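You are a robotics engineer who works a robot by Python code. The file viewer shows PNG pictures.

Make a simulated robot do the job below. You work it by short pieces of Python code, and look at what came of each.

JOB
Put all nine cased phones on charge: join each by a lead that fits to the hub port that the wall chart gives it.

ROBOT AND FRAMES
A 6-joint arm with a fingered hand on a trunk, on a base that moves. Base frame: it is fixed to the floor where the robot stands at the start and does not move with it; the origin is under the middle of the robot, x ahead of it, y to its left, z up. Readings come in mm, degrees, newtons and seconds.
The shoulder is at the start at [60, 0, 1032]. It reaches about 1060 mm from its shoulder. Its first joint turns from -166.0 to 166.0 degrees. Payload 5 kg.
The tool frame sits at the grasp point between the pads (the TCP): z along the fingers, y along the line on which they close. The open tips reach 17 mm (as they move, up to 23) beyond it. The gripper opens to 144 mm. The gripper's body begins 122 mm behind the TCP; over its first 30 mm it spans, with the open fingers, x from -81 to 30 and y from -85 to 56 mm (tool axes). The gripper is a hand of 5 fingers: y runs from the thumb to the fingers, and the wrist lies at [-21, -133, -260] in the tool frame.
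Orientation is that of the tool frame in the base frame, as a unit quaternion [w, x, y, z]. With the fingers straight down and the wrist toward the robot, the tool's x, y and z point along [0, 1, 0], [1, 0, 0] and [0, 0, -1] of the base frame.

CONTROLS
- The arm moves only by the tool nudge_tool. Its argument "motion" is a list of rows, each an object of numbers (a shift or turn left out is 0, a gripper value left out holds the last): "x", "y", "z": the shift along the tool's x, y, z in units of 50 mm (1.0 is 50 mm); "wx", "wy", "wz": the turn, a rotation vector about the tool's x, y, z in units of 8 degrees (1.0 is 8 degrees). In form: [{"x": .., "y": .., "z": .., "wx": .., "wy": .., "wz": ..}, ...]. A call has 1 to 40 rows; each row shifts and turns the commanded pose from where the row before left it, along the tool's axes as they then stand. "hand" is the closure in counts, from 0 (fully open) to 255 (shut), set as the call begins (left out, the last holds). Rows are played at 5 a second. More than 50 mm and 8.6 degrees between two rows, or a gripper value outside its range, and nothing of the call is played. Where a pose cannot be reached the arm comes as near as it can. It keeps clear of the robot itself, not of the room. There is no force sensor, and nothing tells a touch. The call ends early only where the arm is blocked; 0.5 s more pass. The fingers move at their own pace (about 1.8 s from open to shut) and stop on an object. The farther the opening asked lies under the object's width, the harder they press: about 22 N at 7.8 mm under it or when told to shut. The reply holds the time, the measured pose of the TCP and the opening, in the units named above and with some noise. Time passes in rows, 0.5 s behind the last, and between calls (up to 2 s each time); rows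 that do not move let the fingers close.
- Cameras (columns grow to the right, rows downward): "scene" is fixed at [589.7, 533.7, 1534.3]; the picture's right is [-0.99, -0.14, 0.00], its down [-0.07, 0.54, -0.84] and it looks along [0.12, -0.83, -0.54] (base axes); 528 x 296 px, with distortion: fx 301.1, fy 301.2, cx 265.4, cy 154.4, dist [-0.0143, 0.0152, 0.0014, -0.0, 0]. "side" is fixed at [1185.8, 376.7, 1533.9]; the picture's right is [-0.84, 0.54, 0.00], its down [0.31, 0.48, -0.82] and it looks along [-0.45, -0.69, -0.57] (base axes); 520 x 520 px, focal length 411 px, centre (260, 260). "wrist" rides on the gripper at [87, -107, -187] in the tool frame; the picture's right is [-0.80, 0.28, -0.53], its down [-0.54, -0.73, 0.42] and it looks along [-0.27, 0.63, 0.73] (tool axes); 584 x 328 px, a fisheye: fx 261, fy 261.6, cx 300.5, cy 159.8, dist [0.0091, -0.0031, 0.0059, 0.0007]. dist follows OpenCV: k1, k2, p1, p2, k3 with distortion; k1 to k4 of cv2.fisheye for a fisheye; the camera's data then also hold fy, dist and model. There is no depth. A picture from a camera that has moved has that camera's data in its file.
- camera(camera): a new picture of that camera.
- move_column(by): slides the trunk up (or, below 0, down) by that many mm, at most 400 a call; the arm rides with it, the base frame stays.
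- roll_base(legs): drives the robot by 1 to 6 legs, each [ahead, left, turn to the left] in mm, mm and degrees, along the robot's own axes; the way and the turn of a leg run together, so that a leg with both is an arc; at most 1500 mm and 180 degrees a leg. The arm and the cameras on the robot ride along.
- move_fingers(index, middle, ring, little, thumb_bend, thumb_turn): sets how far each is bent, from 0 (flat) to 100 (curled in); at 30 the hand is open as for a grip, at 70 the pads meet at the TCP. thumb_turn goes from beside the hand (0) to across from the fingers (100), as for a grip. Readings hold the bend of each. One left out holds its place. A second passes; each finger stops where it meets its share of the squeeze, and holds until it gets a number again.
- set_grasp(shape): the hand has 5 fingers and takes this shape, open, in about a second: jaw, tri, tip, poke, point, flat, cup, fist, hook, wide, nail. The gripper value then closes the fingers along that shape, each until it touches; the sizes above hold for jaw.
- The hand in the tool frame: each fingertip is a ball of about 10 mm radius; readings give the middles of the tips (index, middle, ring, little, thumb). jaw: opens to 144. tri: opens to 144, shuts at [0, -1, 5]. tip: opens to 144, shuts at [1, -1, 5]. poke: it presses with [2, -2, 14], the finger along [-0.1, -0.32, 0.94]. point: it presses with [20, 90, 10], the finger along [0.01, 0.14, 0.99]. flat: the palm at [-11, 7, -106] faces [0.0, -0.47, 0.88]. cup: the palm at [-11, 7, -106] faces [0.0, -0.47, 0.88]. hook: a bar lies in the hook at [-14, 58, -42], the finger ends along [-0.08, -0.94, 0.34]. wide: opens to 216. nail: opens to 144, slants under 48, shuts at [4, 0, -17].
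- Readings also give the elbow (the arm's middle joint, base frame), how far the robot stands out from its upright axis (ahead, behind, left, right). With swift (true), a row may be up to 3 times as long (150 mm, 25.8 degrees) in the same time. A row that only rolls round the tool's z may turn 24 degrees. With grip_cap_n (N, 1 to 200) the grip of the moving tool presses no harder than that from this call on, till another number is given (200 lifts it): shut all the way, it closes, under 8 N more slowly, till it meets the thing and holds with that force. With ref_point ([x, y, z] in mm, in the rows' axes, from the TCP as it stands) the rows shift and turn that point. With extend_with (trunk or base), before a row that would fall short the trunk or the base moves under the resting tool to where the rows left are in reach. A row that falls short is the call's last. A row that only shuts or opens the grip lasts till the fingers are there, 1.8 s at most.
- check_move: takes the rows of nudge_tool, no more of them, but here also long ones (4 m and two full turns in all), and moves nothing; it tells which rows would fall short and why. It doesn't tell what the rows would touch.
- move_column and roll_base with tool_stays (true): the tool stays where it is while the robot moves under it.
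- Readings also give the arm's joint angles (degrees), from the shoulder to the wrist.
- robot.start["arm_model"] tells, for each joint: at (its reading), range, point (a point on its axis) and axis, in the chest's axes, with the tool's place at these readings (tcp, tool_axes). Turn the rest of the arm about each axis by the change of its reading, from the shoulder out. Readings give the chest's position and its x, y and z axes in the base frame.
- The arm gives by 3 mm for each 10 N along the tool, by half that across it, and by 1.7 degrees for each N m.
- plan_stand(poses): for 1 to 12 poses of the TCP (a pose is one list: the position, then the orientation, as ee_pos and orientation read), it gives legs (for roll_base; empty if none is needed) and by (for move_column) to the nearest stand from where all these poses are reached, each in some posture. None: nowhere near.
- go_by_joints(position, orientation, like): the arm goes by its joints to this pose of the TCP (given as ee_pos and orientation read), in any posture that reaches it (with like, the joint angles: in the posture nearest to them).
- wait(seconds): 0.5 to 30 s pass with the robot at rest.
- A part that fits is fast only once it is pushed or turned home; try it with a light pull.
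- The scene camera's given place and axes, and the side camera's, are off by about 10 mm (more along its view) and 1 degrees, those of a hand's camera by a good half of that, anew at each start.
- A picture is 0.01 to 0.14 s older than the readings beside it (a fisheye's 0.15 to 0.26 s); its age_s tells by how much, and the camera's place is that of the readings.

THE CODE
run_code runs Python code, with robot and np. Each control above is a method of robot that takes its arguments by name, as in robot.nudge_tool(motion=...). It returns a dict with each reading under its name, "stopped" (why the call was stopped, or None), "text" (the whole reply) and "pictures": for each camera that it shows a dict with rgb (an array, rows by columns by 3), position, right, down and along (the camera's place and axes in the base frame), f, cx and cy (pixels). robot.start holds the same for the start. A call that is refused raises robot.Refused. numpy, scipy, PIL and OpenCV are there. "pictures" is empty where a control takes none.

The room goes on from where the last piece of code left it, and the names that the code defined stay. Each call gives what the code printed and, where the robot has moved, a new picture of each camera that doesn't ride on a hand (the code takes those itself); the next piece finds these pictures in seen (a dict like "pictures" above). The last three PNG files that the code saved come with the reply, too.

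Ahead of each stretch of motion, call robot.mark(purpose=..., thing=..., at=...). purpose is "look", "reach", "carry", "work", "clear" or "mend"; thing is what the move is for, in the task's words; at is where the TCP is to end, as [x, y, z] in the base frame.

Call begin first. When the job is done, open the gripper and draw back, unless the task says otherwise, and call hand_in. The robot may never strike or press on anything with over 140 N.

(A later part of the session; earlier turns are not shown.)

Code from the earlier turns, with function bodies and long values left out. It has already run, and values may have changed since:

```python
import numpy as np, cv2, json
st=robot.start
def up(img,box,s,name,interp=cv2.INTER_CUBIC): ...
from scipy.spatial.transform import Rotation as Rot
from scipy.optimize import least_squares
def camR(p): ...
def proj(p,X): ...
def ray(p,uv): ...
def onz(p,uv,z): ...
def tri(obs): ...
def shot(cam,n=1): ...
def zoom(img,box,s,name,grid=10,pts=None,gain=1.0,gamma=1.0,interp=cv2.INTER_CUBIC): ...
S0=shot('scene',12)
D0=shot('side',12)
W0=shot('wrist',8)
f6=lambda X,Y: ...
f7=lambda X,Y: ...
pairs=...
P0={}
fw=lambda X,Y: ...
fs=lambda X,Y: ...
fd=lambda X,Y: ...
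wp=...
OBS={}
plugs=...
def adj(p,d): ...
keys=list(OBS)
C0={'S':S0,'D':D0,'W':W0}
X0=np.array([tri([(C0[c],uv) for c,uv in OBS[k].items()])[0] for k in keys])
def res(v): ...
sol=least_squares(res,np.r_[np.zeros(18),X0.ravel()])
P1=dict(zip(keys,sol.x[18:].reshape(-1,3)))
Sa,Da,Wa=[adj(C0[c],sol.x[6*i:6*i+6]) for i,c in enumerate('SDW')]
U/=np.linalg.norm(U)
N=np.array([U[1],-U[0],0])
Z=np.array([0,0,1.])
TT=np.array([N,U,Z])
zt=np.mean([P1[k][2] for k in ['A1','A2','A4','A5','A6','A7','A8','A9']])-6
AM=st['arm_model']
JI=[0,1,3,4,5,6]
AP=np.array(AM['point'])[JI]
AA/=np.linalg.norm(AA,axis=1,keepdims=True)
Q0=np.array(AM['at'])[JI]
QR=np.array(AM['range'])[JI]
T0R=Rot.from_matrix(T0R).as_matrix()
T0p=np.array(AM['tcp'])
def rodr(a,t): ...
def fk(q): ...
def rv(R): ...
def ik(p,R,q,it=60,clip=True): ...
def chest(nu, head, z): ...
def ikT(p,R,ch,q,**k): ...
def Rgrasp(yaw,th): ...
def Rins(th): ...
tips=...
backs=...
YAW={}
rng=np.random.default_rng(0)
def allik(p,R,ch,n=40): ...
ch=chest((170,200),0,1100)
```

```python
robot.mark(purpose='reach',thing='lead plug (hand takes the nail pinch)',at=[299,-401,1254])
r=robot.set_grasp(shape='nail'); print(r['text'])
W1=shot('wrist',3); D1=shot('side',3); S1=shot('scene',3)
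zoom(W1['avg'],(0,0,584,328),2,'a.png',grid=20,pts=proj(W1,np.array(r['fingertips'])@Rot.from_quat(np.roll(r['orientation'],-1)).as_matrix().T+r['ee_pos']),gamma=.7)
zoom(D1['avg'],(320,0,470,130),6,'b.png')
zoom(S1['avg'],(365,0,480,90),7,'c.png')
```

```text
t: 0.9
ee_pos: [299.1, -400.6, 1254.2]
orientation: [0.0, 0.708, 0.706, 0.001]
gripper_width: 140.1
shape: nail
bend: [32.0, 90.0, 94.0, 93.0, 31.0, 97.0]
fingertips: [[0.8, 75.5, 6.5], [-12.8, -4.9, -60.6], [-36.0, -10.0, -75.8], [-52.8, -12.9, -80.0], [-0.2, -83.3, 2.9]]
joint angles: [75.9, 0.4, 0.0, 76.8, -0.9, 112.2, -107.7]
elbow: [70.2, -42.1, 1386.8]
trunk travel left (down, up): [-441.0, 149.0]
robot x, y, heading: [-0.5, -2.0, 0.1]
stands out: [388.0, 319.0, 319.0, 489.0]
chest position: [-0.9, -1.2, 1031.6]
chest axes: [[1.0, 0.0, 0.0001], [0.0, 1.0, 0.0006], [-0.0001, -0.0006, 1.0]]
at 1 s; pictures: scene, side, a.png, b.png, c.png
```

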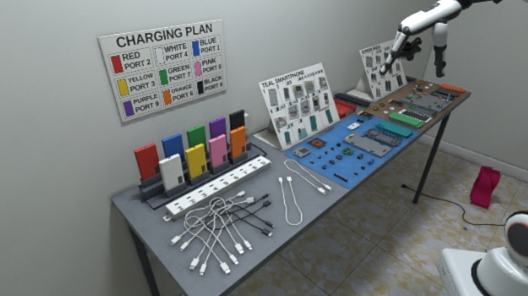

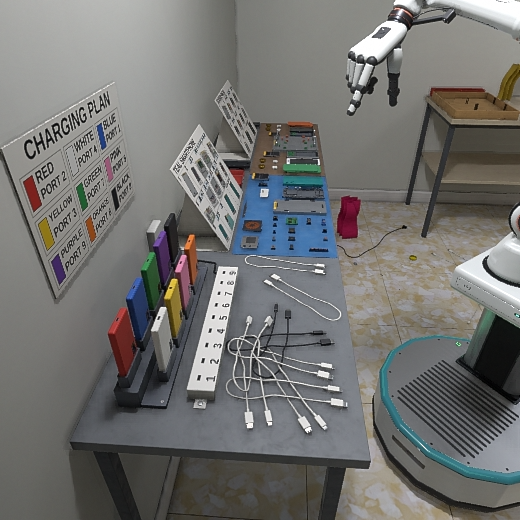

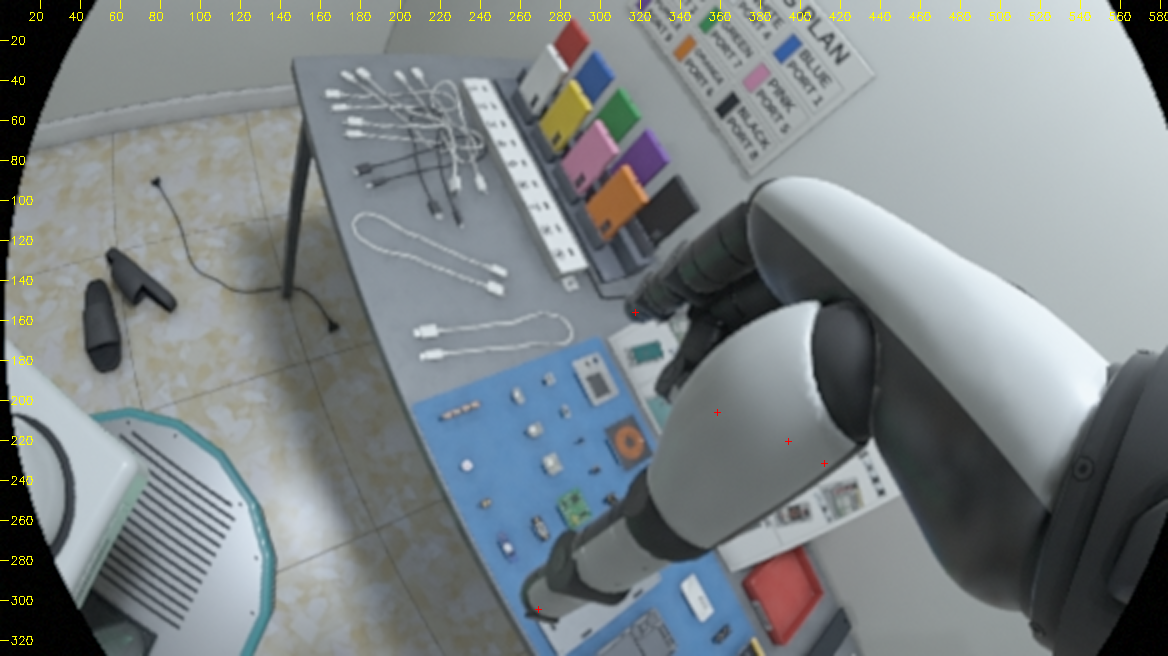

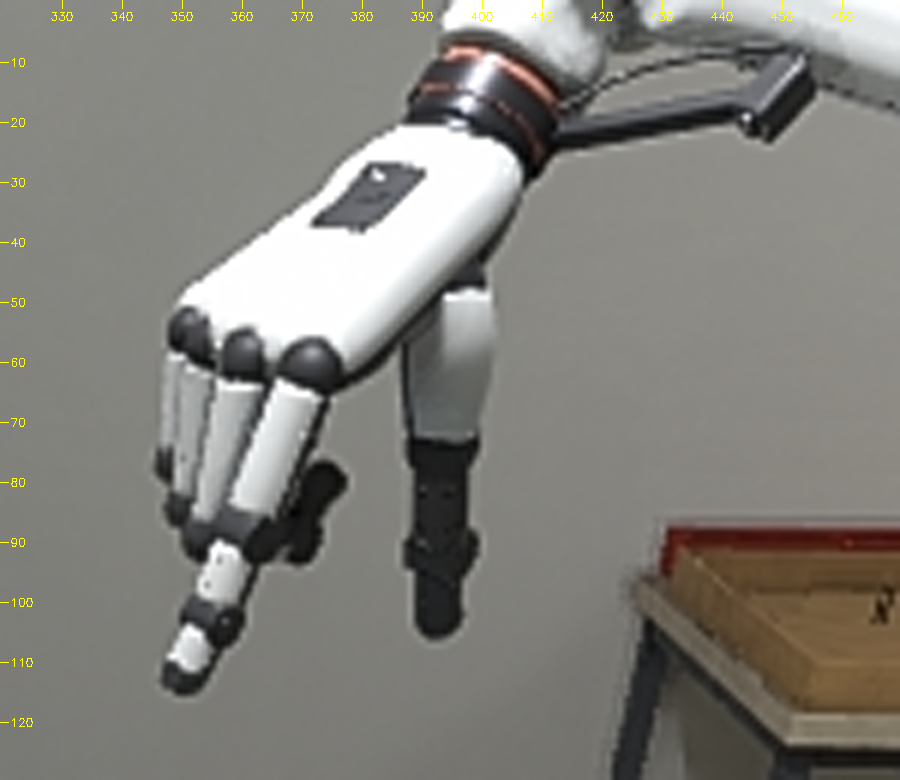

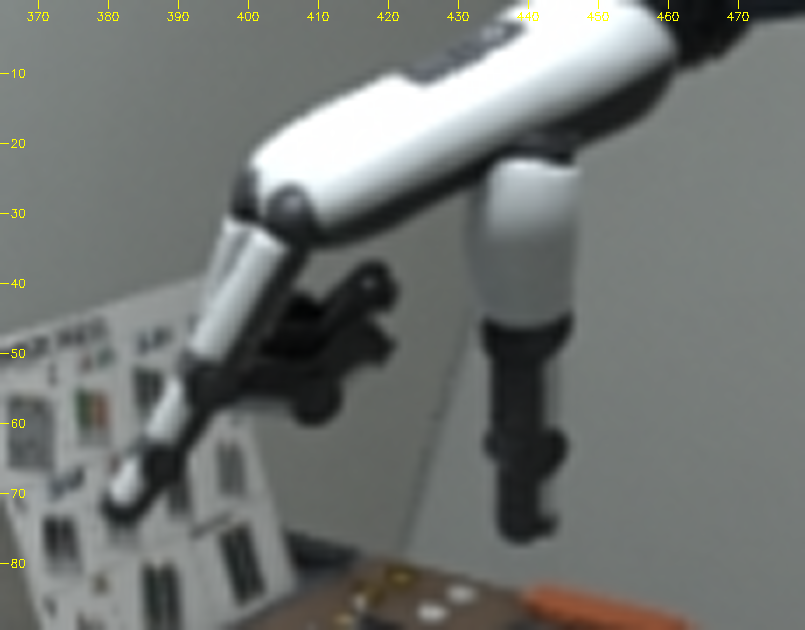

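```python
def Rq(q): return Rot.from_quat(np.roll(q,-1)).as_matrix()
Rt=Rq(r['orientation']); pt=np.array(r['ee_pos'])
g6=lambda X,Y:(320+(X+.5)/6-.5,(Y+.5)/6-.5); g7=lambda X,Y:(365+(X+.5)/7-.5,(Y+.5)/7-.5)
for nm,a,b in [('iMCP',(310,366),(290,210)),('iPIP',(243,532),(208,380)),('iDIP',(213,622),(160,468)),('itip',(188,672),(122,502)),('thtip',(438,612),(522,520)),('thIP',(440,550),(525,445)),('mtip',(300,540),(315,402))]:
    X,e=tri([(Da,g6(*a)),(Sa,g7(*b))]); print(nm,Rt.T@(X-pt),e)
for nm,a,xx in [('mMCP',(242,350),-11),('rMCP',(188,328),-33),('mPIP',(203,535),-14),('rPIP',(182,507),-37),('lPIP',(170,462),-60)]:
    d=Rt.T@ray(Da,g6(*a))[0]; o=Rt.T@(Da['position']-pt); print(nm,o+d*(xx-o[0])/d[0])
TH=40
poses=[('h1',[870,482,875],Rins(TH)),('h9',[870,119,875],Rins(TH)),('red',[1005,488,1060],Rins(TH)),('black',[1005,111,1060],Rins(TH))]+[(k,TT@P1[k],Rgrasp(YAW[k],TH)) for k in['A1','A2','A3','A4','A5','A7','A8','A9']]
seed={'h1':[-10,30,110,-60,-50,0],'h9':[10,30,110,-60,-50,0],'red':[-10,30,90,-80,-47,17],'black':[20,30,90,-80,-47,17],'A1':[30,47,90,-122,-106,105],'A2':[-13,32,120,-150,-70,36],'A3':[-20,52,81,-154,-117,76],'A4':[-20,52,81,-154,-117,76],'A5':[0,40,100,-110,-90,110],'A7':[-16,39,105,-103,-76,110],'A8':[-20,28,126,-59,-41,92],'A9':[-21,33,118,-44,-30,87]}
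for nn,uu,zz in [(180,200,1032),(180,200,1150),(180,300,1032),(180,300,1150),(180,400,1032),(180,400,1150),(100,300,1100),(180,100,1100)]:
    ch=chest((nn,uu),0,zz); print(nn,uu,zz)
    s_=''
    for nm,p,R in poses:
        q,e,s=ikT(np.array(p,float),R,ch,seed[nm],clip=False); s_+=f' {nm}:{q[2:].round(0).astype(int).tolist()}'+('!' if e>.5 else '')
    print(s_)
```

```text
iMCP [  11.82   47.3  -107.4 ] [array([ 0.02, -0.42]), array([-0.08,  0.34])]
iPIP [ -0.75  59.61 -40.61] [array([-0.02,  0.44]), array([ 0.1 , -0.39])]
iDIP [-0.41 70.67 -4.52] [array([-0.01,  0.77]), array([ 0.17, -0.67])]
itip [ 0.51 83.22 12.47] [array([-0.01, -0.02]), array([ 0.01, -0.  ])]
thtip [ -5.05 -79.87  11.13] [array([-0.02,  0.45]), array([ 0.13, -0.43])]
thIP [ -3.13 -70.91 -18.9 ] [array([ 0.  , -0.09]), array([-0.02,  0.06])]
mtip [-11.38  12.49 -30.63] [array([-0.01,  0.18]), array([ 0.05, -0.18])]
mMCP [ -11.     63.81 -110.82]
rMCP [ -33.     74.08 -117.09]
mPIP [-14.    69.76 -39.24]
rPIP [-37.    61.12 -45.56]
lPIP [-60.    48.66 -58.79]
180 200 1032
 h1:[117, -49, -31, -16] h9:[112, -82, -64, 5] red:[80, -113, -35, 55] black:[75, -97, -72, 45] A1:[89, -116, -118, 117] A2:[124, -219, -76, 39] A3:[58, -122, -154, 111] A4:[82, -149, -127, 85] A5:[99, -112, -104, 118] A7:[104, -102, -85, 121] A8:[128, -69, -45, 107] A9:[121, -55, -32, 102]
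180 200 1150
 h1:[115, -29, -42, -33] h9:[110, -73, -63, -11] red:[88, -89, -29, 26] black:[82, -91, -66, 28] A1:[86, -123, -106, 106] A2:[121, -228, -68, 50] A3:[53, -135, -137, 99] A4:[79, -157, -114, 79] A5:[96, -116, -93, 106] A7:[101, -101, -77, 109] A8:[125, -51, -50, 87] A9:[118, -34, -41, 84]
180 300 1032
 h1:[121, -59, -40, -9] h9:[102, -87, -74, 11] red:[85, -105, -43, 48] black:[62, -95, -84, 50] A1:[75, -114, -132, 121] A2:[127, -232, -67, 33] A3:[67, -139, -141, 95] A4:[90, -161, -119, 74] A5:[98, -116, -110, 115] A7:[108, -106, -91, 118] A8:[132, -78, -53, 108] A9:[125, -65, -40, 107]
180 300 1150
 h1:[119, -41, -48, -27] h9:[100, -82, -70, -3] red:[92, -88, -39, 23] black:[71, -93, -76, 34] A1:[71, -122, -118, 111] A2:[124, -243, -62, 49] A3:[63, -148, -127, 87] A4:[86, -168, -106, 71] A5:[95, -122, -97, 104] A7:[105, -107, -81, 105] A8:[128, -62, -55, 88] A9:[122, -46, -47, 87]
180 400 1032
 h1:[121, -69, -49, -3] h9:[87, -90, -83, 18] red:[85, -101, -53, 44] black:[38, -91, -98, 60] A1:[52, -99, -156, 137] A2:[125, -244, -59, 27] A3:[71, -150, -134, 83] A4:[93, -172, -113, 65] A5:[93, -119, -117, 113] A7:[108, -111, -97, 115] A8:[131, -87, -62, 110] A9:[125, -75, -49, 111]
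180 400 1150
 h1:[119, -54, -54, -22] h9:[86, -88, -78, 6] red:[92, -88, -48, 23] black:[51, -92, -88, 43] A1:[47, -112, -140, 123] A2:[122, -256, -57, 46] A3:[67, -158, -121, 78] A4:[90, -178, -100, 64] A5:[90, -126, -104, 103] A7:[105, -114, -86, 103] A8:[127, -76, -60, 90] A9:[122, -60, -52, 91]
100 300 1100
 h1:[105, -58, -41, -11] h9:[86, -86, -70, 11] red:[68, -105, -44, 47] black:[38, -97, -83, 55] A1:[50, -105, -139, 132] A2:[111, -233, -66, 34] A3:[30, -110, -176, 121]! A4:[67, -159, -125, 75] A5:[77, -114, -113, 119] A7:[90, -106, -93, 119] A8:[116, -76, -54, 106] A9:[109, -65, -41, 105]
180 100 1100
 h1:[109, -24, -30, -34] h9:[118, -67, -56, -11] red:[77, -113, -24, 52] black:[87, -94, -58, 33] A1:[98, -119, -101, 108] A2:[116, -211, -79, 48] A3:[37, -95, -175, 139] A4:[68, -141, -130, 93] A5:[95, -109, -93, 115] A7:[96, -98, -76, 119] A8:[119, -50, -40, 94] A9:[112, -32, -29, 86]
at 1 s; pictures: none, as the robot has not moved
```

```python
for nm,uv in [('cord0',(78,90)),('cord1',(95,132)),('cord2',(120,145)),('cord3',(167,163)),('leg',(143,148)),('shoe1',(52,185)),('shoe2',(87,153)),('shoe3',(57,126)),('base front',(137,285)),('base',(110,228))]:
    print(nm,TT@onz(Wa,uv,0 if 'base' not in nm else 250)[0])
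for nm,uv in [('cord',(403,186)),('cord',(465,220)),('cord',(505,224)),('bag',(482,203))]:
    print(nm,TT@onz(Sa,uv,0)[0])
for nm,uv in [('cord',(405,227)),('cord',(355,257)),('cap',(413,257)),('bag',(348,237))]:
    print(nm,TT@onz(Da,uv,0)[0])
zoom(D1['avg'],(330,280,520,520),4,'a.png',grid=20)
```

```text
cord0 [ 235.98 1089.06    0.  ]
cord1 [312.03 749.97   0.  ]
cord2 [447.27 624.9    0.  ]
cord3 [692.55 437.1    0.  ]
leg [579.42 568.94   0.  ]
shoe1 [ -4.27 504.12   0.  ]
shoe2 [239.82 629.5    0.  ]
shoe3 [ 75.52 855.97   0.  ]
base front [ 290.73 -134.19  250.  ]
base [272.54 128.92 250.  ]
cord [  727.63 -1325.54     0.  ]
cord [  257.84 -1276.37     0.  ]
cord [   54.59 -1435.39     0.  ]
bag [  226.74 -1561.04     0.  ]
cord [ -194.13 -1683.63     0.  ]
cord [  225.18 -1259.09     0.  ]
cap [ -158.68 -1286.26     0.  ]
bag [  243.6  -1510.73     0.  ]
at 1 s; pictures: a.png
```

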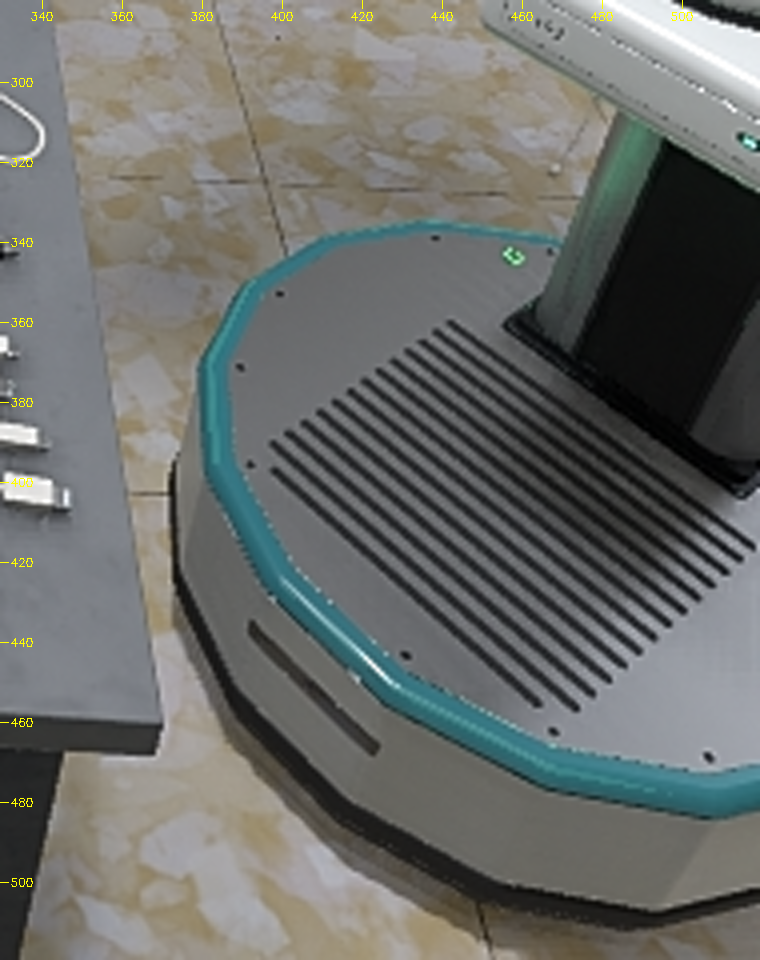

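```python
robot.mark(purpose='reach',thing='leads and hub (drive to the table)',at=[549,-401,1254])
r=robot.roll_base(legs=[[250,0,0]]); print(r['text'])
W2=shot('wrist',6); W2['r']=r
zoom(W2['avg'],(0,0,584,328),2,'a.png',grid=20)
```

```text
t: 3.0
ee_pos: [547.2, -401.2, 1252.9]
orientation: [-0.001, 0.708, 0.706, 0.0]
gripper_width: 140.1
shape: nail
bend: [32.0, 93.0, 95.0, 96.0, 32.0, 97.0]
fingertips: [[0.8, 75.5, 6.5], [-13.5, -5.0, -66.9], [-34.8, -10.0, -79.4], [-52.0, -12.3, -88.3], [-0.2, -83.3, 2.9]]
joint angles: [75.9, 0.5, 0.0, 76.8, -0.9, 112.3, -107.8]
elbow: [319.5, -41.8, 1387.0]
trunk travel left (down, up): [-441.0, 149.0]
robot x, y, heading: [249.9, -2.5, -0.2]
stands out: [388.0, 319.0, 319.0, 489.0]
chest position: [249.3, -1.1, 1032.9]
chest axes: [[1.0, -0.0029, 0.0], [0.0029, 1.0, 0.0006], [0.0, -0.0006, 1.0]]
at 3 s; pictures: scene, side, a.png
```

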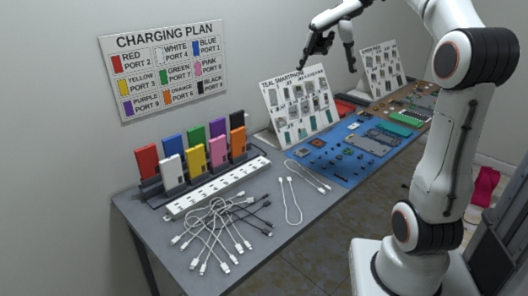

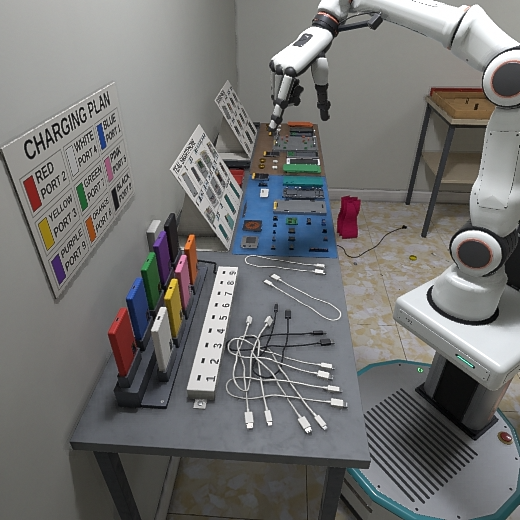

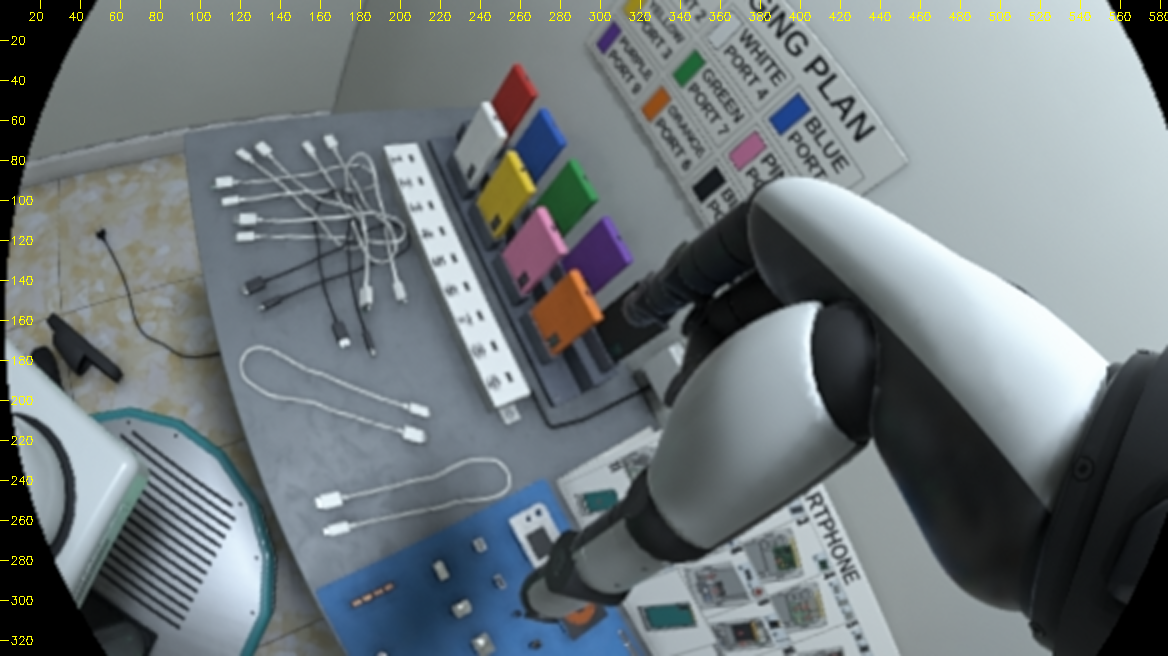

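```python
from scipy.spatial.transform import Slerp, RotationSpline
from scipy.interpolate import CubicSpline, PchipInterpolator
LAST={'r':r}
def poseT(r): return TT@np.array(r['ee_pos']), TT@Rq(r['orientation'])
def quatB(R): return np.roll(Rot.from_matrix(TT.T@R).as_quat(),1).tolist()
def posB(p): return (TT.T@np.array(p,float)).round(2).tolist()
def chestT(r): return TT@np.array(r['chest position']), TT@Rot.from_matrix(np.array(r['chest axes']).T).as_matrix()
def qnow(r): return np.array(r['joint angles'])[JI]
# nominal camera mount in the tool frame
_R=Rq(st['orientation']); _p=st['pictures']['wrist']
CAMP=np.array([87.,-107,-187]); CAMR=Rot.from_matrix(camR(_p)@_R).as_matrix(); print(_R.T@(_p['position']-st['ee_pos']),CAMR)
def wcam(p,R,cp=None,cR=None):
    cp=CAMP if cp is None else cp; cR=CAMR if cR is None else cR
    M=cR@R.T; return dict(position=p+R@cp,right=M[0],down=M[1],along=M[2],f=261.,fy=261.6,cx=300.5,cy=159.8,dist=_p['dist'],model='fisheye')
def toT(c):
    c=dict(c)
    for k in('position','right','down','along'): c[k]=TT@c[k]
    return c
def seg(a,b,r,n): return [list(np.array(a)*(1-t)+np.array(b)*t)+[r] for t in np.linspace(0,1,n)]
def handsph(op=30):
    h=op/2+10
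    S=seg([0,h,5],[2,h+30,-45],11,5)+seg([2,h+30,-45],[11,50,-108],13,5)+seg([0,-h,4],[0,-h-20,-30],11,3)+seg([0,-h-20,-30],[8,-48,-120],18,6)
    for a in([-14,65,-40],[-37,58,-46],[-60,48,-59]):
        S+=seg(a,[a[0]+3,48,-112],12,4)+seg(a,[a[0]+2,15,a[2]+2],11,4)+seg([a[0]+2,15,a[2]+2],[a[0]+3,-8,a[2]-25],11,3)
    for x in(10,-22,-55): S+=seg([x,42,-112],[x*.7-6,-55,-165],24,6)
    S+=seg([-21,-75,-183],[-21,-133,-260],46,4)+seg([87,-107,-187],[95,-125,-205],30,2)+seg([-21,-90,-200],[87,-115,-200],14,6)
    return np.array(S)
ZT=832.
BOX={'table':([543,-1400,790],[1085,621,ZT]),'wall':([1085,-2000,0],[1300,2000,2500]),'hub':([826,85,ZT],[886,510,860]),'front':([938,120,ZT],[954,480,983]),'back':([995,72,ZT],[1015,527,1019]),'rack':([915,60,ZT],[1030,540,885]),'sign':([860,-330,ZT],[1085,-10,1090]),'sock':([1045,-30,ZT],[1085,80,990])}
def spheres(p,R,q=None,ch=None,op=30):
    S=handsph(op); W=np.c_[S[:,:3]@R.T+p,S[:,3]]
    if q is not None:
        pts=fk(q)[2]@ch[1].T+ch[0]
        W=np.r_[W,np.array(seg(pts[2],pts[3],65,3)+seg(pts[3],pts[4],48,7)+seg(pts[4],p+R@np.array([-21,-133,-260.]),50,3))]
    return W
def clear(W,skip=()):
    out={}
    for k,(a,b) in BOX.items():
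        if k in skip: continue
        d=np.linalg.norm(np.maximum(0,np.maximum(np.array(a)-W[:,:3],W[:,:3]-np.array(b))),axis=1)-W[:,3]; out[k]=(round(float(d.min()),1),int(d.argmin()))
    return out
CH=chestT(r); print(CH)
pp,RR=fk(qnow(r))[:2]; print(CH[1]@pp+CH[0],poseT(r)[0])
handmask=np.zeros((328,584),np.uint8); cv2.fillPoly(handmask,[np.array([(275,200),(330,120),(375,85),(420,88),(584,180),(584,328),(330,328),(275,260)])],1)
def vis(c,X):
    uv=proj(c,X); ok=[]
    for u,v in uv: ok.append(8<v<320 and 25<u<560 and np.hypot(u-300,v-160)<280 and not handmask[int(v),int(u)])
    return uv,np.array(ok)
best=[]
tg=np.array([[1005,299,1018],[946,252,982],[946,347,982]],float)
for it in range(6000):
    R=Rot.from_rotvec(rng.normal(size=3)*.35).as_matrix()@Rins(55)
    cpos=np.array([rng.uniform(880,1000),rng.uniform(220,340),rng.uniform(1090,1220)]); p=cpos-R@CAMP
    c=wcam(p,R); uv,ok=vis(c,tg)
    if not ok.all(): continue
    cl=clear(spheres(p,R,op=40))
    if min(v[0] for v in cl.values())<28: continue
    d=tg-cpos; dist=np.linalg.norm(d,axis=1); score=np.mean((-d[:,2]/dist)/dist)*261
    best.append((score,p,R,cpos,uv,dist))
best.sort(key=lambda b:-b[0])
for b in best[:8]:
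    q,e,s=ikT(b[1],b[2],CH,[30,30,90,-80,-47,17]); print(round(b[0],2),b[1],b[3],b[4].round(0).tolist(),b[5],q.round(0),round(e,1),np.degrees(rv(b[2]@Rins(55).T)))
```

```text
[  88.27 -107.73 -187.73] [[-0.8   0.28 -0.53]
 [-0.54 -0.73  0.42]
 [-0.27  0.62  0.73]]
(array([ 198.83,  150.39, 1032.9 ]), array([[ 0.8, -0.6,  0. ],
       [ 0.6,  0.8, -0. ],
       [-0. ,  0. ,  1. ]]))
[ 677.85   14.03 1254.84] [ 678.39   13.12 1252.9 ]
1.08 [1008.16  416.1  1084.06] [ 887.11  232.04 1157.93] [[154.0, 285.0], [37.0, 238.0], [142.0, 175.0]] [194.83 186.59 218.25] [ 35.  43.  49. -98. -89.  69.] 0.0 [ 4.57 -6.6  26.21]
1.08 [1012.07  423.27 1089.66] [ 921.7   238.86 1198.34] [[132.0, 257.0], [40.0, 194.0], [143.0, 162.0]] [207.56 218.1  243.08] [  32.   66.    5.  -94. -118.   99.] 16.6 [-2.27 -0.23 33.81]
1.06 [1018.25  413.15 1083.8 ] [ 880.37  248.   1171.57] [[164.0, 297.0], [48.0, 274.0], [136.0, 192.0]] [204.24 200.65 223.7 ] [  34.   45.   46. -102.  -86.   81.] 0.0 [ 5.7  -0.67 17.44]
1.02 [1025.9   394.66 1094.61] [ 883.03  227.69 1170.08] [[172.0, 289.0], [57.0, 279.0], [133.0, 192.0]] [207.58 199.82 231.46] [ 37.  46.  44. -96. -88.  84.] 0.0 [12.6   0.92 14.18]
at 3 s; pictures: none, as the robot has not moved
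```

```python
best=[]
tg=np.array([[1005,299,1018]],float)
Rs=Rot.random(2500,random_state=1).as_matrix()
HS=handsph(40)
for R in Rs:
    if R[2,2]>0.3 or R[0,2]<-.5: continue
    for k in range(25):
        d=np.array([rng.uniform(-.6,0),rng.uniform(-.5,.5),1.]); d/=np.linalg.norm(d); dist=rng.uniform(90,190)
        cpos=tg[0]+d*dist; p=cpos-R@CAMP
        uv,ok=vis(wcam(p,R),tg)
        if not ok.all(): continue
        cl=clear(np.c_[HS[:,:3]@R.T+p,HS[:,3]])
        if min(v[0] for v in cl.values())<22: continue
        best.append((d[2]/dist*261,p,R,cpos,uv,dist))
best.sort(key=lambda b:-b[0]); print(len(best))
for b in best[:14]:
    q,e,s=ikT(b[1],b[2],CH,[30,30,90,-80,-47,17]); print(round(b[0],2),b[1].round(0),b[3].round(0),b[4].round(0).tolist(),q.round(0),round(e,1),b[2].T.round(2).tolist())
```

```text
596
2.88 [833. 306. 950.] [1003.  291. 1108.] [[86.0, 154.0]] [  27.   49.   49. -127. -145.  -10.] 0.0 [[0.87, -0.26, -0.41], [-0.41, -0.86, -0.32], [-0.27, 0.45, -0.85]]
2.74 [ 849.  435. 1003.] [ 998.  294. 1112.] [[62.0, 45.0]] [  29.   52.   40.  -87. -152.   24.] 0.0 [[0.63, -0.45, -0.64], [-0.77, -0.42, -0.47], [-0.06, 0.79, -0.61]]
2.7 [ 853.  444. 1005.] [1002.  302. 1114.] [[75.0, 18.0]] [  28.   54.   37.  -83. -155.   28.] 0.0 [[0.63, -0.45, -0.64], [-0.77, -0.42, -0.47], [-0.06, 0.79, -0.61]]
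2.68 [810. 290. 980.] [ 999.  297. 1115.] [[55.0, 101.0]] [  29.  118.    2.  164. -164.  172.] 910.4 [[0.84, -0.1, -0.53], [-0.31, -0.9, -0.32], [-0.44, 0.43, -0.79]]
2.68 [832. 365. 962.] [ 990.  269. 1102.] [[68.0, 309.0]] [  47.  118.    2.   92. -164.  172.] 854.9 [[0.44, -0.8, -0.42], [-0.89, -0.45, -0.07], [-0.13, 0.4, -0.9]]
2.65 [853. 249. 945.] [1001.  333. 1103.] [[106.0, 186.0]] [  20.   51.   50. -154. -146.    1.] 0.0 [[0.93, -0.36, -0.13], [-0.34, -0.93, 0.14], [-0.17, -0.08, -0.98]]
2.64 [845. 230. 932.] [ 980.  294. 1110.] [[58.0, 301.0]] [  22.   44.   62. -162. -129.   -0.] 0.0 [[0.89, -0.46, -0.02], [-0.45, -0.89, 0.06], [-0.05, -0.05, -1.0]]
2.63 [855. 340. 936.] [ 995.  294. 1116.] [[123.0, 114.0]] [  28.   42.   60. -138. -118.  -26.] 0.0 [[0.92, -0.26, -0.3], [-0.38, -0.78, -0.5], [-0.1, 0.57, -0.81]]
2.63 [810. 303. 981.] [ 999.  310. 1116.] [[77.0, 68.0]] [  28.  118.    2.  164. -164.  172.] 913.5 [[0.84, -0.1, -0.53], [-0.31, -0.9, -0.32], [-0.44, 0.43, -0.79]]
2.62 [840. 310. 945.] [1003.  324. 1111.] [[85.0, 201.0]] [  44.  118.    2.   93. -164.  172.] 901.7 [[0.73, -0.67, -0.14], [-0.66, -0.74, 0.07], [-0.15, 0.04, -0.99]]
2.62 [847. 242. 946.] [ 998.  288. 1116.] [[85.0, 284.0]] [  24.   47.   53. -150. -140.   -2.] 0.0 [[0.89, -0.42, -0.17], [-0.43, -0.91, -0.01], [-0.15, 0.08, -0.99]]
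2.6 [832. 330. 923.] [ 972.  284. 1103.] [[45.0, 127.0]] [  28.   38.   69. -142. -111.  -30.] 0.0 [[0.92, -0.26, -0.3], [-0.38, -0.78, -0.5], [-0.1, 0.57, -0.81]]
2.6 [834. 220. 982.] [ 999.  315. 1116.] [[52.0, 191.0]] [  31.  118.    2.  157. -164.  172.] 929.5 [[0.92, -0.18, -0.36], [-0.16, -0.98, 0.09], [-0.37, -0.03, -0.93]]
2.59 [853. 357. 955.] [1003.  270. 1110.] [[111.0, 273.0]] [  47.  118.    2.   97. -164.  172.] 885.3 [[0.5, -0.79, -0.36], [-0.86, -0.49, -0.13], [-0.08, 0.38, -0.92]]
at 3 s; pictures: none, as the robot has not moved
```

```python
PH={'red':[1005,488,1018],'white':[946,441,982],'blue':[1005,394,1018],'yellow':[946,347,982],'green':[1005,299,1018],'pink':[946,252,982],'purple':[1005,205,1018],'orange':[946,159,982],'black':[1005,111,1018]}
Rb=Rot.from_matrix(np.array([[0.92,-0.26,-0.3],[-0.38,-0.78,-0.5],[-0.1,0.57,-0.81]]).T).as_matrix()
SV=[]
for grp in (['red','white','blue'],['yellow','green','pink'],['purple','orange','black']):
    tg=np.array([PH[k] for k in grp],float); best=[]
    for it in range(5000):
        R=Rot.from_rotvec(rng.normal(size=3)*.17).as_matrix()@Rb
        cpos=np.array([rng.uniform(940,1000),tg[:,1].mean()+rng.uniform(-45,25),rng.uniform(1100,1150)]); p=cpos-R@CAMP
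        uv,ok=vis(wcam(p,R),tg)
        if not ok.all() or uv[:,1].min()<25 or uv[:,1].max()>303 or uv[:,0].min()<55: continue
        if min(v[0] for v in clear(np.c_[HS[:,:3]@R.T+p,HS[:,3]]).values())<35: continue
        d=tg-cpos; dist=np.linalg.norm(d,axis=1); best.append((np.mean((-d[:,2]/dist)/dist)*261,p,R,cpos,uv))
    best.sort(key=lambda b:-b[0]); n=0
    for b in best[:150]:
        q,e,s=ikT(b[1],b[2],CH,[50,42,60,-138,-118,-26])
        if e>.5 or q[3]<-152 or q[4]<-148 or q[2]<20: continue
        cl=clear(spheres(b[1],b[2],q,CH,40))
        if min(v[0] for v in cl.values())<35: continue
        print(round(b[0],2),b[1].round(0),b[3].round(0),b[4].round(0).tolist(),q.round(0),np.degrees(rv(b[2]@Rb.T)).round(0),cl)
        if n==0: SV.append((b[1],b[2],q))
        n+=1
        if n>2: break
    print()
```

```text
2.07 [849. 495. 944.] [ 992.  407. 1105.] [[100.0, 287.0], [219.0, 159.0], [112.0, 27.0]] [  19.   51.   46. -119. -127.   -2.] [ 6.  5. -9.] {'table': (81.5, 0), 'wall': (45.0, 75), 'hub': (53.5, 0), 'front': (45.4, 14), 'back': (55.9, 74), 'rack': (77.0, 10), 'sign': (357.9, 84), 'sock': (320.4, 74)}
2.04 [847. 436. 934.] [ 996.  420. 1111.] [[63.0, 277.0], [213.0, 197.0], [161.0, 38.0]] [  18.   50.   47. -133. -129.  -19.] [-2.  1. 10.] {'table': (73.0, 0), 'wall': (42.7, 75), 'hub': (45.0, 0), 'front': (47.8, 52), 'back': (62.2, 74), 'rack': (72.0, 0), 'sign': (326.9, 52), 'sock': (290.8, 52)}
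2.03 [842. 435. 936.] [ 992.  428. 1113.] [[57.0, 284.0], [205.0, 197.0], [144.0, 36.0]] [  16.   52.   44. -132. -135.   -9.] [-7.  2.  7.] {'table': (77.0, 0), 'wall': (46.2, 75), 'hub': (49.0, 0), 'front': (52.7, 15), 'back': (63.8, 74), 'rack': (76.1, 10), 'sign': (332.3, 52), 'sock': (300.8, 52)}

2.16 [827. 315. 935.] [ 990.  299. 1100.] [[173.0, 250.0], [74.0, 101.0], [242.0, 70.0]] [  27.   44.   57. -136. -130.  -23.] [-5.  7.  6.] {'table': (76.7, 0), 'wall': (46.5, 75), 'hub': (49.6, 0), 'front': (60.2, 15), 'back': (51.3, 74), 'rack': (86.7, 10), 'sign': (209.7, 52), 'sock': (219.0, 52)}
2.13 [833. 325. 927.] [ 986.  310. 1101.] [[183.0, 228.0], [98.0, 58.0], [263.0, 53.0]] [  27.   42.   61. -141. -121.  -30.] [-3.  3.  8.] {'table': (66.8, 0), 'wall': (52.1, 75), 'hub': (38.9, 0), 'front': (58.0, 15), 'back': (52.0, 74), 'rack': (79.7, 10), 'sign': (217.7, 52), 'sock': (219.7, 52)}
2.13 [840. 296. 926.] [ 992.  296. 1101.] [[177.0, 264.0], [95.0, 113.0], [262.0, 96.0]] [  28.   43.   61. -145. -120.  -36.] [-5.  2. 12.] {'table': (66.2, 0), 'wall': (46.6, 75), 'hub': (38.2, 0), 'front': (47.9, 52), 'back': (52.4, 74), 'rack': (74.7, 10), 'sign': (192.3, 52), 'sock': (193.6, 52)}

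2.08 [856. 194. 930.] [ 996.  145. 1109.] [[109.0, 298.0], [230.0, 175.0], [134.0, 30.0]] [  38.   42.   61. -142. -121.  -25.] [-6.  2. -8.] {'table': (70.8, 0), 'wall': (42.0, 75), 'hub': (42.8, 0), 'front': (35.5, 14), 'back': (60.0, 74), 'rack': (58.7, 10), 'sign': (88.4, 52), 'sock': (114.4, 74)}
2.06 [838. 182. 931.] [ 983.  140. 1109.] [[64.0, 300.0], [201.0, 184.0], [100.0, 29.0]] [  39.   39.   65. -145. -118.  -31.] [-5.  3. -5.] {'table': (71.7, 0), 'wall': (55.0, 75), 'hub': (43.8, 0), 'front': (53.1, 14), 'back': (60.4, 74), 'rack': (72.8, 10), 'sign': (76.8, 52), 'sock': (116.9, 74)}
2.04 [840. 190. 938.] [ 987.  117. 1102.] [[70.0, 290.0], [205.0, 180.0], [103.0, 35.0]] [  44.   41.   63. -134. -121.  -40.] [ 7.  3. -2.] {'table': (74.4, 0), 'wall': (51.3, 75), 'hub': (46.4, 0), 'front': (53.8, 14), 'back': (53.9, 74), 'rack': (81.1, 10), 'sign': (70.3, 52), 'sock': (102.0, 74)}
at 3 s; pictures: none, as the robot has not moved
```

```python
def fkT(q,ch=None):
    ch=CH if ch is None else ch; p,R=fk(q)[:2]; return ch[1]@p+ch[0],ch[1]@R
def j7(q): return [float(q[0]),float(q[1]),0.,float(q[2]),float(q[3]),float(q[4]),float(q[5])]
q0=qnow(r)
for off in ([-200,-30,230],[-150,-30,280],[-230,-60,300]):
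    p=SV[0][0]+off; q,e,s=ikT(p,SV[0][1],CH,SV[0][2]); print(p,q,e)
    for t in np.linspace(0,1,7):
        qq=q0*(1-t)+q*t; a,b=fkT(qq); print('  ',a.round(0),min(v[0] for v in clear(spheres(a,b,qq,CH,140)).values()))
```

```text
[ 649.16  464.78 1174.33] [  14.64   11.41   73.56 -103.78 -146.08   18.64] 0.002971055662862337
   [ 678.   14. 1255.] 200.7
   [ 770. -135. 1265.] 143.6
   [ 905. -137. 1422.] 84.4
   [ 997.   89. 1561.] 26.2
   [ 942.  403. 1530.] 122.8
   [ 770.  561. 1342.] 220.1
   [ 649.  465. 1174.] 245.0
[ 699.16  464.78 1224.33] [  25.47  118.      2.    164.   -164.    172.  ] 1119.7069114920039
   [ 678.   14. 1255.] 200.7
   [ 938.  -14. 1239.] 45.2
   [1150.  -42. 1242.] -24.0
   [1225. -112. 1174.] -24.0
   [1137. -141. 1005.] -50.0
   [963. -61. 853.] -50.0
   [838.  64. 783.] -65.0
[ 619.16  434.78 1244.33] [  28.79  118.      2.    164.   -164.    172.  ] 1132.1411148039492
   [ 678.   14. 1255.] 200.7
   [ 936.  -21. 1239.] 47.3
   [1145.  -60. 1242.] -24.0
   [1216. -141. 1174.] -24.0
   [1124. -175. 1005.] -50.0
   [950. -95. 853.] -50.0
   [830.  30. 783.] -65.0
at 3 s; pictures: none, as the robot has not moved
```

```python
for p in ([620,0,1130],[600,-60,1130],[560,0,1100],[640,40,1100],[560,60,1080]):
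    p=np.array(p,float); q,e,s=ikT(p,SV[2][1],CH,[70,10,100,-130,-110,-20]); print(p,q,round(e,2))
    if e>1: continue
    o=[]
    for t in np.linspace(0,1,11):
        qq=q0*(1-t)+q*t; a,b=fkT(qq); cl=clear(spheres(a,b,qq,CH,140)); k=min(cl,key=lambda k:cl[k][0])
        A=fkT(q0)[0]; dv=np.linalg.norm(np.cross(a-A,(p-A)/np.linalg.norm(p-A))); o.append((a.round(0).tolist(),k,cl[k][0],round(dv)))
    for x in o[1::2]+[o[4]]: print('    ',x)
```

```text
[ 620.    0. 1130.] [  62.39    5.78   84.93 -141.64 -135.48  -42.  ] 0.0
     ([686.0, -136.0, 1232.0], 'sign', 144.6, 148)
     ([739.0, -320.0, 1394.0], 'sign', 238.4, 348)
     ([882.0, -202.0, 1544.0], 'wall', 126.7, 258)
     ([937.0, 38.0, 1407.0], 'wall', 105.1, 171)
     ([756.0, 76.0, 1163.0], 'sign', 127.1, 128)
     ([806.0, -296.0, 1496.0], 'wall', 186.2, 337)
[ 600.  -60. 1130.] [  69.66    7.7    82.62 -145.37 -133.12  -51.06] 0.0
     ([682.0, -144.0, 1232.0], 'sign', 147.3, 134)
     ([719.0, -343.0, 1397.0], 'sign', 238.7, 385)
     ([859.0, -245.0, 1547.0], 'wall', 151.5, 386)
     ([928.0, -30.0, 1404.0], 'wall', 113.1, 205)
     ([747.0, 4.0, 1159.0], 'sign', 124.8, 109)
     ([782.0, -328.0, 1500.0], 'wall', 212.3, 426)
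[ 560.    0. 1100.] [  65.78   -3.15   99.05 -148.87 -125.56  -50.73] 0.0
     ([675.0, -134.0, 1227.0], 'sign', 148.4, 146)
     ([706.0, -322.0, 1375.0], 'sign', 218.9, 347)
     ([843.0, -223.0, 1513.0], 'wall', 169.8, 260)
     ([903.0, 4.0, 1373.0], 'wall', 141.0, 111)
     ([710.0, 60.0, 1132.0], 'sign', 166.0, 112)
     ([767.0, -307.0, 1470.0], 'wall', 230.1, 342)
[ 640.   40. 1100.] [  57.14    6.06   88.76 -143.35 -130.21  -39.39] 0.0
     ([687.0, -130.0, 1228.0], 'sign', 141.0, 146)
     ([748.0, -307.0, 1374.0], 'sign', 218.2, 298)
     ([899.0, -186.0, 1515.0], 'wall', 110.5, 213)
     ([953.0, 66.0, 1379.0], 'wall', 92.3, 251)
     ([771.0, 116.0, 1137.0], 'sign', 135.8, 146)
     ([820.0, -283.0, 1470.0], 'wall', 174.0, 268)
[ 560.   60. 1080.] [  58.34   -7.12  105.87 -147.75 -123.54  -44.02] 0.03
     ([676.0, -124.0, 1224.0], 'sign', 145.9, 142)
     ([717.0, -298.0, 1361.0], 'sign', 205.9, 283)
     ([857.0, -185.0, 1493.0], 'wall', 155.1, 132)
     ([904.0, 64.0, 1357.0], 'wall', 142.4, 160)
     ([704.0, 128.0, 1117.0], 'sign', 196.9, 133)
     ([782.0, -277.0, 1451.0], 'wall', 215.0, 238)
at 3 s; pictures: none, as the robot has not moved
```

```python
p=np.array([575,40,1120.]); q,e,s=ikT(p,SV[2][1],CH,[70,10,100,-130,-110,-20]); print(q,e)
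robot.mark(purpose='look',thing='phone sockets (which lead fits which phone)',at=posB(p))
try:
    r=robot.go_by_joints(position=posB(p),orientation=quatB(SV[2][1]),like=j7(q)); print(r['text']); LAST['r']=r
    W3=shot('wrist',6); W3['r']=r
    zoom(W3['avg'],(0,0,584,328),2,'a.png',grid=20)
except robot.Refused as ex: print('refused',ex)
```

```text
[  60.11   -3.73   96.87 -143.14 -132.07  -41.49] 4.6971362934541336e-05
refused it found no way there; nothing moved
at 3 s; pictures: scene, side
```

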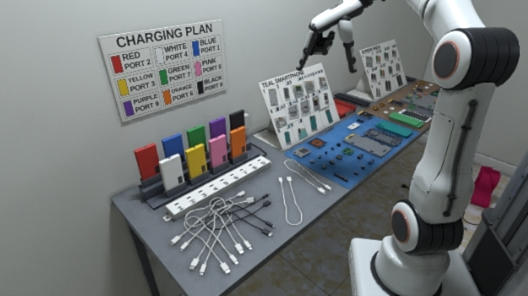

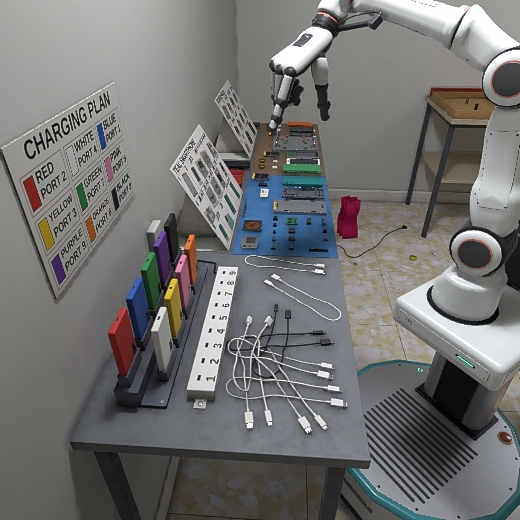

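```python
A=fkT(q0)[0]; cand=[]
for it in range(2500):
    q=np.array([rng.uniform(35,75),rng.uniform(-30,15),rng.uniform(95,135),rng.uniform(-100,0),rng.uniform(-55,-28),rng.uniform(-110,-30)])
    p,R=fkT(q)
    if not(1040<p[2]<1250 and p[0]<850 and p[1]>-50): continue
    Pt=np.array([fkT(q0*(1-t)+q*t)[0] for t in np.linspace(0,1,9)]); L=p-A; tt=np.clip((Pt-A)@L/(L@L),0,1); dv=np.linalg.norm(Pt-A-tt[:,None]*L,axis=1).max()
    cand.append((dv,q,p,R,Pt))
cand.sort(key=lambda c:c[0]); print(len(cand))
for c in cand[:10]: print(round(c[0]),c[1].round(0),c[2].round(0),c[3].T.round(2).tolist(),c[4][:,2].min().round(),np.degrees(np.linalg.norm(rv(c[3]@SV[2][1].T))).round())
```

```text
117
118 [ 50. -17. 134.  -3. -29. -46.] [ 836.   39. 1179.] [[0.03, 0.46, -0.89], [0.72, 0.61, 0.34], [0.7, -0.65, -0.31]] 1147.0 168.0
130 [ 49. -17. 133.  -3. -33. -39.] [ 844.   58. 1203.] [[0.09, 0.52, -0.85], [0.66, 0.61, 0.44], [0.75, -0.6, -0.29]] 1157.0 168.0
144 [ 58. -12. 130. -14. -34. -61.] [ 847.  -32. 1207.] [[-0.01, 0.01, -1.0], [0.73, 0.68, 0.0], [0.68, -0.73, -0.01]] 1156.0 177.0
157 [ 60. -14. 133. -23. -34. -60.] [ 828.  -34. 1187.] [[-0.07, -0.09, -0.99], [0.7, 0.7, -0.11], [0.71, -0.71, 0.01]] 1152.0 172.0
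159 [ 60.  -5. 131. -28. -32. -37.] [ 845.  -27. 1081.] [[-0.18, 0.31, -0.93], [0.72, 0.68, 0.09], [0.67, -0.66, -0.34]] 1081.0 177.0
168 [ 35. -18. 132. -72. -30. -41.] [ 836.  282. 1173.] [[0.01, -0.56, -0.83], [0.07, 0.83, -0.55], [1.0, -0.05, 0.05]] 1173.0 123.0
169 [ 47. -21. 134. -54. -28. -33.] [ 831.  146. 1190.] [[-0.15, -0.11, -0.98], [0.4, 0.9, -0.16], [0.9, -0.42, -0.08]] 1176.0 154.0
177 [ 62. -15. 134. -13. -53. -39.] [ 825.  -18. 1241.] [[0.22, 0.23, -0.95], [0.62, 0.72, 0.31], [0.75, -0.66, 0.02]] 1166.0 178.0
178 [ 44. -27. 134. -75. -38. -50.] [ 801.  240. 1242.] [[0.2, -0.71, -0.68], [0.17, 0.71, -0.69], [0.97, 0.02, 0.26]] 1200.0 118.0
186 [ 35. -24. 134. -95. -39. -81.] [ 771.  358. 1201.] [[0.63, -0.77, 0.03], [0.19, 0.11, -0.98], [0.75, 0.62, 0.22]] 1201.0 86.0
at 3 s; pictures: none, as the robot has not moved
```

```python
def sols(p,R,ch=None,n=30):
    ch=CH if ch is None else ch; out=[]
    for i in range(n):
        s0=np.r_[30,30,90,rng.uniform(-180,180,3)]
        q,e,s=ikT(np.array(p,float),R,ch,s0,clip=False); q=(q+180)%360-180
        if e<.5 and abs(q[0])<120 and q[2]>0 and not any(np.abs(q-o).max()<2 for o in out): out.append(q)
    return sorted(out,key=lambda q:q[4])
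TH=35
poses=[('sv%d'%i,SV[i][0],SV[i][1]) for i in range(3)]+[('h%d'%i,[870,482-45.3*(i-1),875],Rins(TH)) for i in(1,5,9)]+[(k,np.array(PH[k])+[0,0,25],Rins(TH)) for k in('red','white','green','orange','black')]+[(k,TT@P1[k],Rgrasp(YAW[k],TH)) for k in['A1','A2','C2','A3','A4','A5','A7','A8','A9']]
for nm,p,R in poses: print(nm,[q.round(0).astype(int).tolist() for q in sols(p,R)])
```

```text
sv0 [[19, 51, 46, -119, -127, -2], [19, 51, 46, -30, 127, 87]]
sv1 [[27, 44, 57, -136, -130, -23], [27, 44, 57, -50, 130, 63]]
sv2 [[38, 42, 61, -142, -121, -25], [38, 42, 61, -45, 121, 72]]
h1 [[16, 23, 120, -32, -35, -32], [16, 23, 120, 130, 35, 130]]
h5 [[40, 19, 125, -56, -50, -17], [40, 19, 125, 98, 50, 137]]
h9 [[63, 25, 117, -74, -65, -5], [63, 25, 117, 71, 65, 139]]
red [[20, 26, 87, -99, -28, 34], [20, 26, 87, 67, 28, -160]]
white [[24, 18, 104, -79, -30, 13], [24, 18, 104, 86, 30, 177]]
green [[39, 22, 93, -91, -47, 28], [39, 22, 93, 64, 47, -176]]
orange [[55, 19, 102, -85, -61, 19], [55, 19, 102, 62, 61, 166]]
black [[58, 28, 84, -91, -67, 31], [58, 28, 84, 53, 67, 175]]
A1 [[67, 37, 96, -119, -111, 109], [67, 37, 96, -11, 111, -143]]
A2 [[22, 21, 123, 147, -76, 32], [22, 21, 123, -76, 76, 169]]
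C2 [[19, 24, 118, 150, -79, 32], [19, 24, 118, -75, 79, 167]]
A3 [[18, 56, 61, -126, -145, 103], [18, 56, 61, -62, 145, 167]]
A4 [[15, 44, 84, -148, -124, 80], [15, 44, 84, -55, 124, 174]]
A5 [[33, 33, 104, -113, -97, 112], [33, 33, 104, 7, 97, -127]]
A7 [[19, 30, 108, -103, -79, 117], [19, 30, 108, 32, 79, -107]]
A8 [[14, 17, 129, -70, -37, 105], [14, 17, 129, 91, 37, -94]]
A9 [[14, 23, 121, -56, -24, 100], [14, 23, 121, 112, 24, -92]]
at 3 s; pictures: none, as the robot has not moved
```

```python
from scipy.ndimage import gaussian_filter1d
CMD={'p':poseT(r)[0],'R':poseT(r)[1]}
def dense(wps,round_mm=25):
    P=[];Q=[]
    for (p0,R0),(p1,R1) in zip(wps[:-1],wps[1:]):
        p0=np.array(p0,float);p1=np.array(p1,float); w=rv(R1@R0.T); L=max(np.linalg.norm(p1-p0),np.degrees(np.linalg.norm(w))*5.8,1e-3); n=max(int(np.ceil(L)),2)
        t=np.arange(n)/n; P.append(p0+t[:,None]*(p1-p0)); Q.append((Rot.from_rotvec(t[:,None]*w)*Rot.from_matrix(R0)).as_quat())
    P=np.vstack(P+[np.array(wps[-1][0],float)[None]]); Q=np.vstack(Q+[Rot.from_matrix(wps[-1][1]).as_quat()[None]])
    for i in range(1,len(Q)):
        if Q[i]@Q[i-1]<0: Q[i]=-Q[i]
    if round_mm and len(wps)>2:
        m=min(int(round_mm*3),len(P)-1)
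        def sm(A):
            E=np.vstack([2*A[0]-A[m:0:-1],A,2*A[-1]-A[-2:-m-2:-1]]); B=gaussian_filter1d(E,round_mm*.6,axis=0,truncate=min(4,m/(round_mm*.6)))[m:-m]; return B
        P=sm(P); Q=sm(Q); Q/=np.linalg.norm(Q,axis=1,keepdims=True)
    return P,Rot.from_quat(Q)
def plan(wps,v=40,round_mm=25,acc=14,vend=None,start=None):
    s0=(CMD['p'],CMD['R']) if start is None else start
    P,Q=dense([s0]+list(wps),round_mm)
    ds=np.maximum(np.linalg.norm(np.diff(P,axis=0),axis=1),np.degrees((Q[1:]*Q[:-1].inv()).magnitude())*5.8)+1e-6; s=np.r_[0,np.cumsum(ds)]; L=s[-1]
    for n in range(1,400):
        k=np.arange(1,n+1); st_=np.minimum(np.minimum(v,acc*k),(vend or acc)+acc*(n-k))
        if st_.sum()>=L: break
    ss=np.minimum(np.cumsum(st_*L/st_.sum()),L)
    Pi=np.c_[[np.interp(ss,s,P[:,i]) for i in range(3)]].T; Qi=Slerp(s,Q)(ss).as_matrix()
    out=[(Pi[i],Qi[i]) for i in range(n)]; out[-1]=(np.array(wps[-1][0],float),wps[-1][1]); return out
def torows(path,start=None):
    p,R=(CMD['p'],CMD['R']) if start is None else start; rows=[]
    for p1,R1 in path:
        d=R.T@(p1-p)/50; w=np.degrees(rv(R.T@R1))/8
        rows.append(dict(zip(['x','y','z','wx','wy','wz'],[round(float(a),5) for a in np.r_[d,w]]))); p,R=p1,R1
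    return rows
def check(path,op=30,q=None,verbose=True,skip=()):
    ch=chestT(LAST['r']); q=qnow(LAST['r']) if q is None else q; worst={}; qs=[]; emax=0
    for i,(p,R) in enumerate(path):
        q,e,s=ikT(p,R,ch,q); qs.append(q); emax=max(emax,e)
        for k,v in clear(spheres(p,R,q,ch,op),skip).items():
            if k not in worst or v[0]<worst[k][0]: worst[k]=(v[0],v[1],i)
    qs=np.array(qs)
    if verbose:
        print('rows',len(path),'ikerr',round(emax,1),'qend',qs[-1].round(0),'qmin',qs.min(0).round(0),'qmax',qs.max(0).round(0),'dq',np.abs(np.diff(qs,axis=0)).max(0).round(0) if len(qs)>1 else '')
        print('  clear',{k:v for k,v in worst.items() if v[0]<70})
    return emax,worst,qs
def run(path,hand=None,cap=None,still=0,quiet=False):
    path=list(path)+[path[-1]]*still if len(path) else [(CMD['p'],CMD['R'])]*max(still,1)
    for i in range(0,len(path),40):
        part=path[i:i+40]; kw={}
        if hand is not None and i==0: kw['hand']=hand
        if cap is not None and i==0: kw['grip_cap_n']=cap
        r=robot.nudge_tool(motion=torows(part),**kw); LAST['r']=r; CMD['p'],CMD['R']=part[-1]
        if r['stopped']: print('STOPPED',r['stopped']); break
    p,R=poseT(r)
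    if not quiet: print('t',r['t'],'at',p,'err',p-CMD['p'],'rot',np.degrees(rv(R@CMD['R'].T)),'w',r['gripper_width'],'tips',r['fingertips'][0],r['fingertips'][4],'q',qnow(r).round(0),'cz',r['chest position'][2])
    return r
def mark(purpose,thing,p): robot.mark(purpose=purpose,thing=thing,at=posB(p))
VW=[]
def wshot(n=6,tag=''):
    w=toT(shot('wrist',n)); w['r']=LAST['r']; w['tag']=tag; w['cmd']=(CMD['p'].copy(),CMD['R'].copy()); VW.append(w); return w
qa=qnow(r); qb=np.array([19,51,46,-30,127,87.])
Rm=[fkT(qa*(1-t)+qb*t)[1] for t in(.33,.66)]
wps=[(np.array([680,170,1190.]),Rm[0]),(np.array([700,350,1110.]),Rm[1]),(SV[0][0]+[-75,0,75],SV[0][1]),(SV[0][0],SV[0][1])]
path=plan(wps,v=46); check(path,op=140)
print(robot.check_move(motion=torows(path[:40]))['text'])
```

```text
rows 27 ikerr 0.0 qend [ 19.  51.  46. -30. 127.  87.] qmin [  17.    1.   46.  -30.  109. -105.] qmax [ 75.  51.  91.  -2. 127.  90.] dq [ 3.  7.  7.  2.  4. 10.]
  clear {'table': (54.6, 0, 26), 'wall': (45.0, 75, 26), 'hub': (31.8, 0, 26), 'front': (49.7, 15, 26), 'back': (55.9, 74, 26)}
every row is in reach
fingertips at the last pose, as now bent (base frame): [[915.0, -132.0, 901.0], [950.0, -148.0, 1004.0], [940.0, -137.0, 1024.0], [931.0, -128.0, 1039.0], [1045.0, -104.0, 989.0]]
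at 3 s; pictures: scene, side
```

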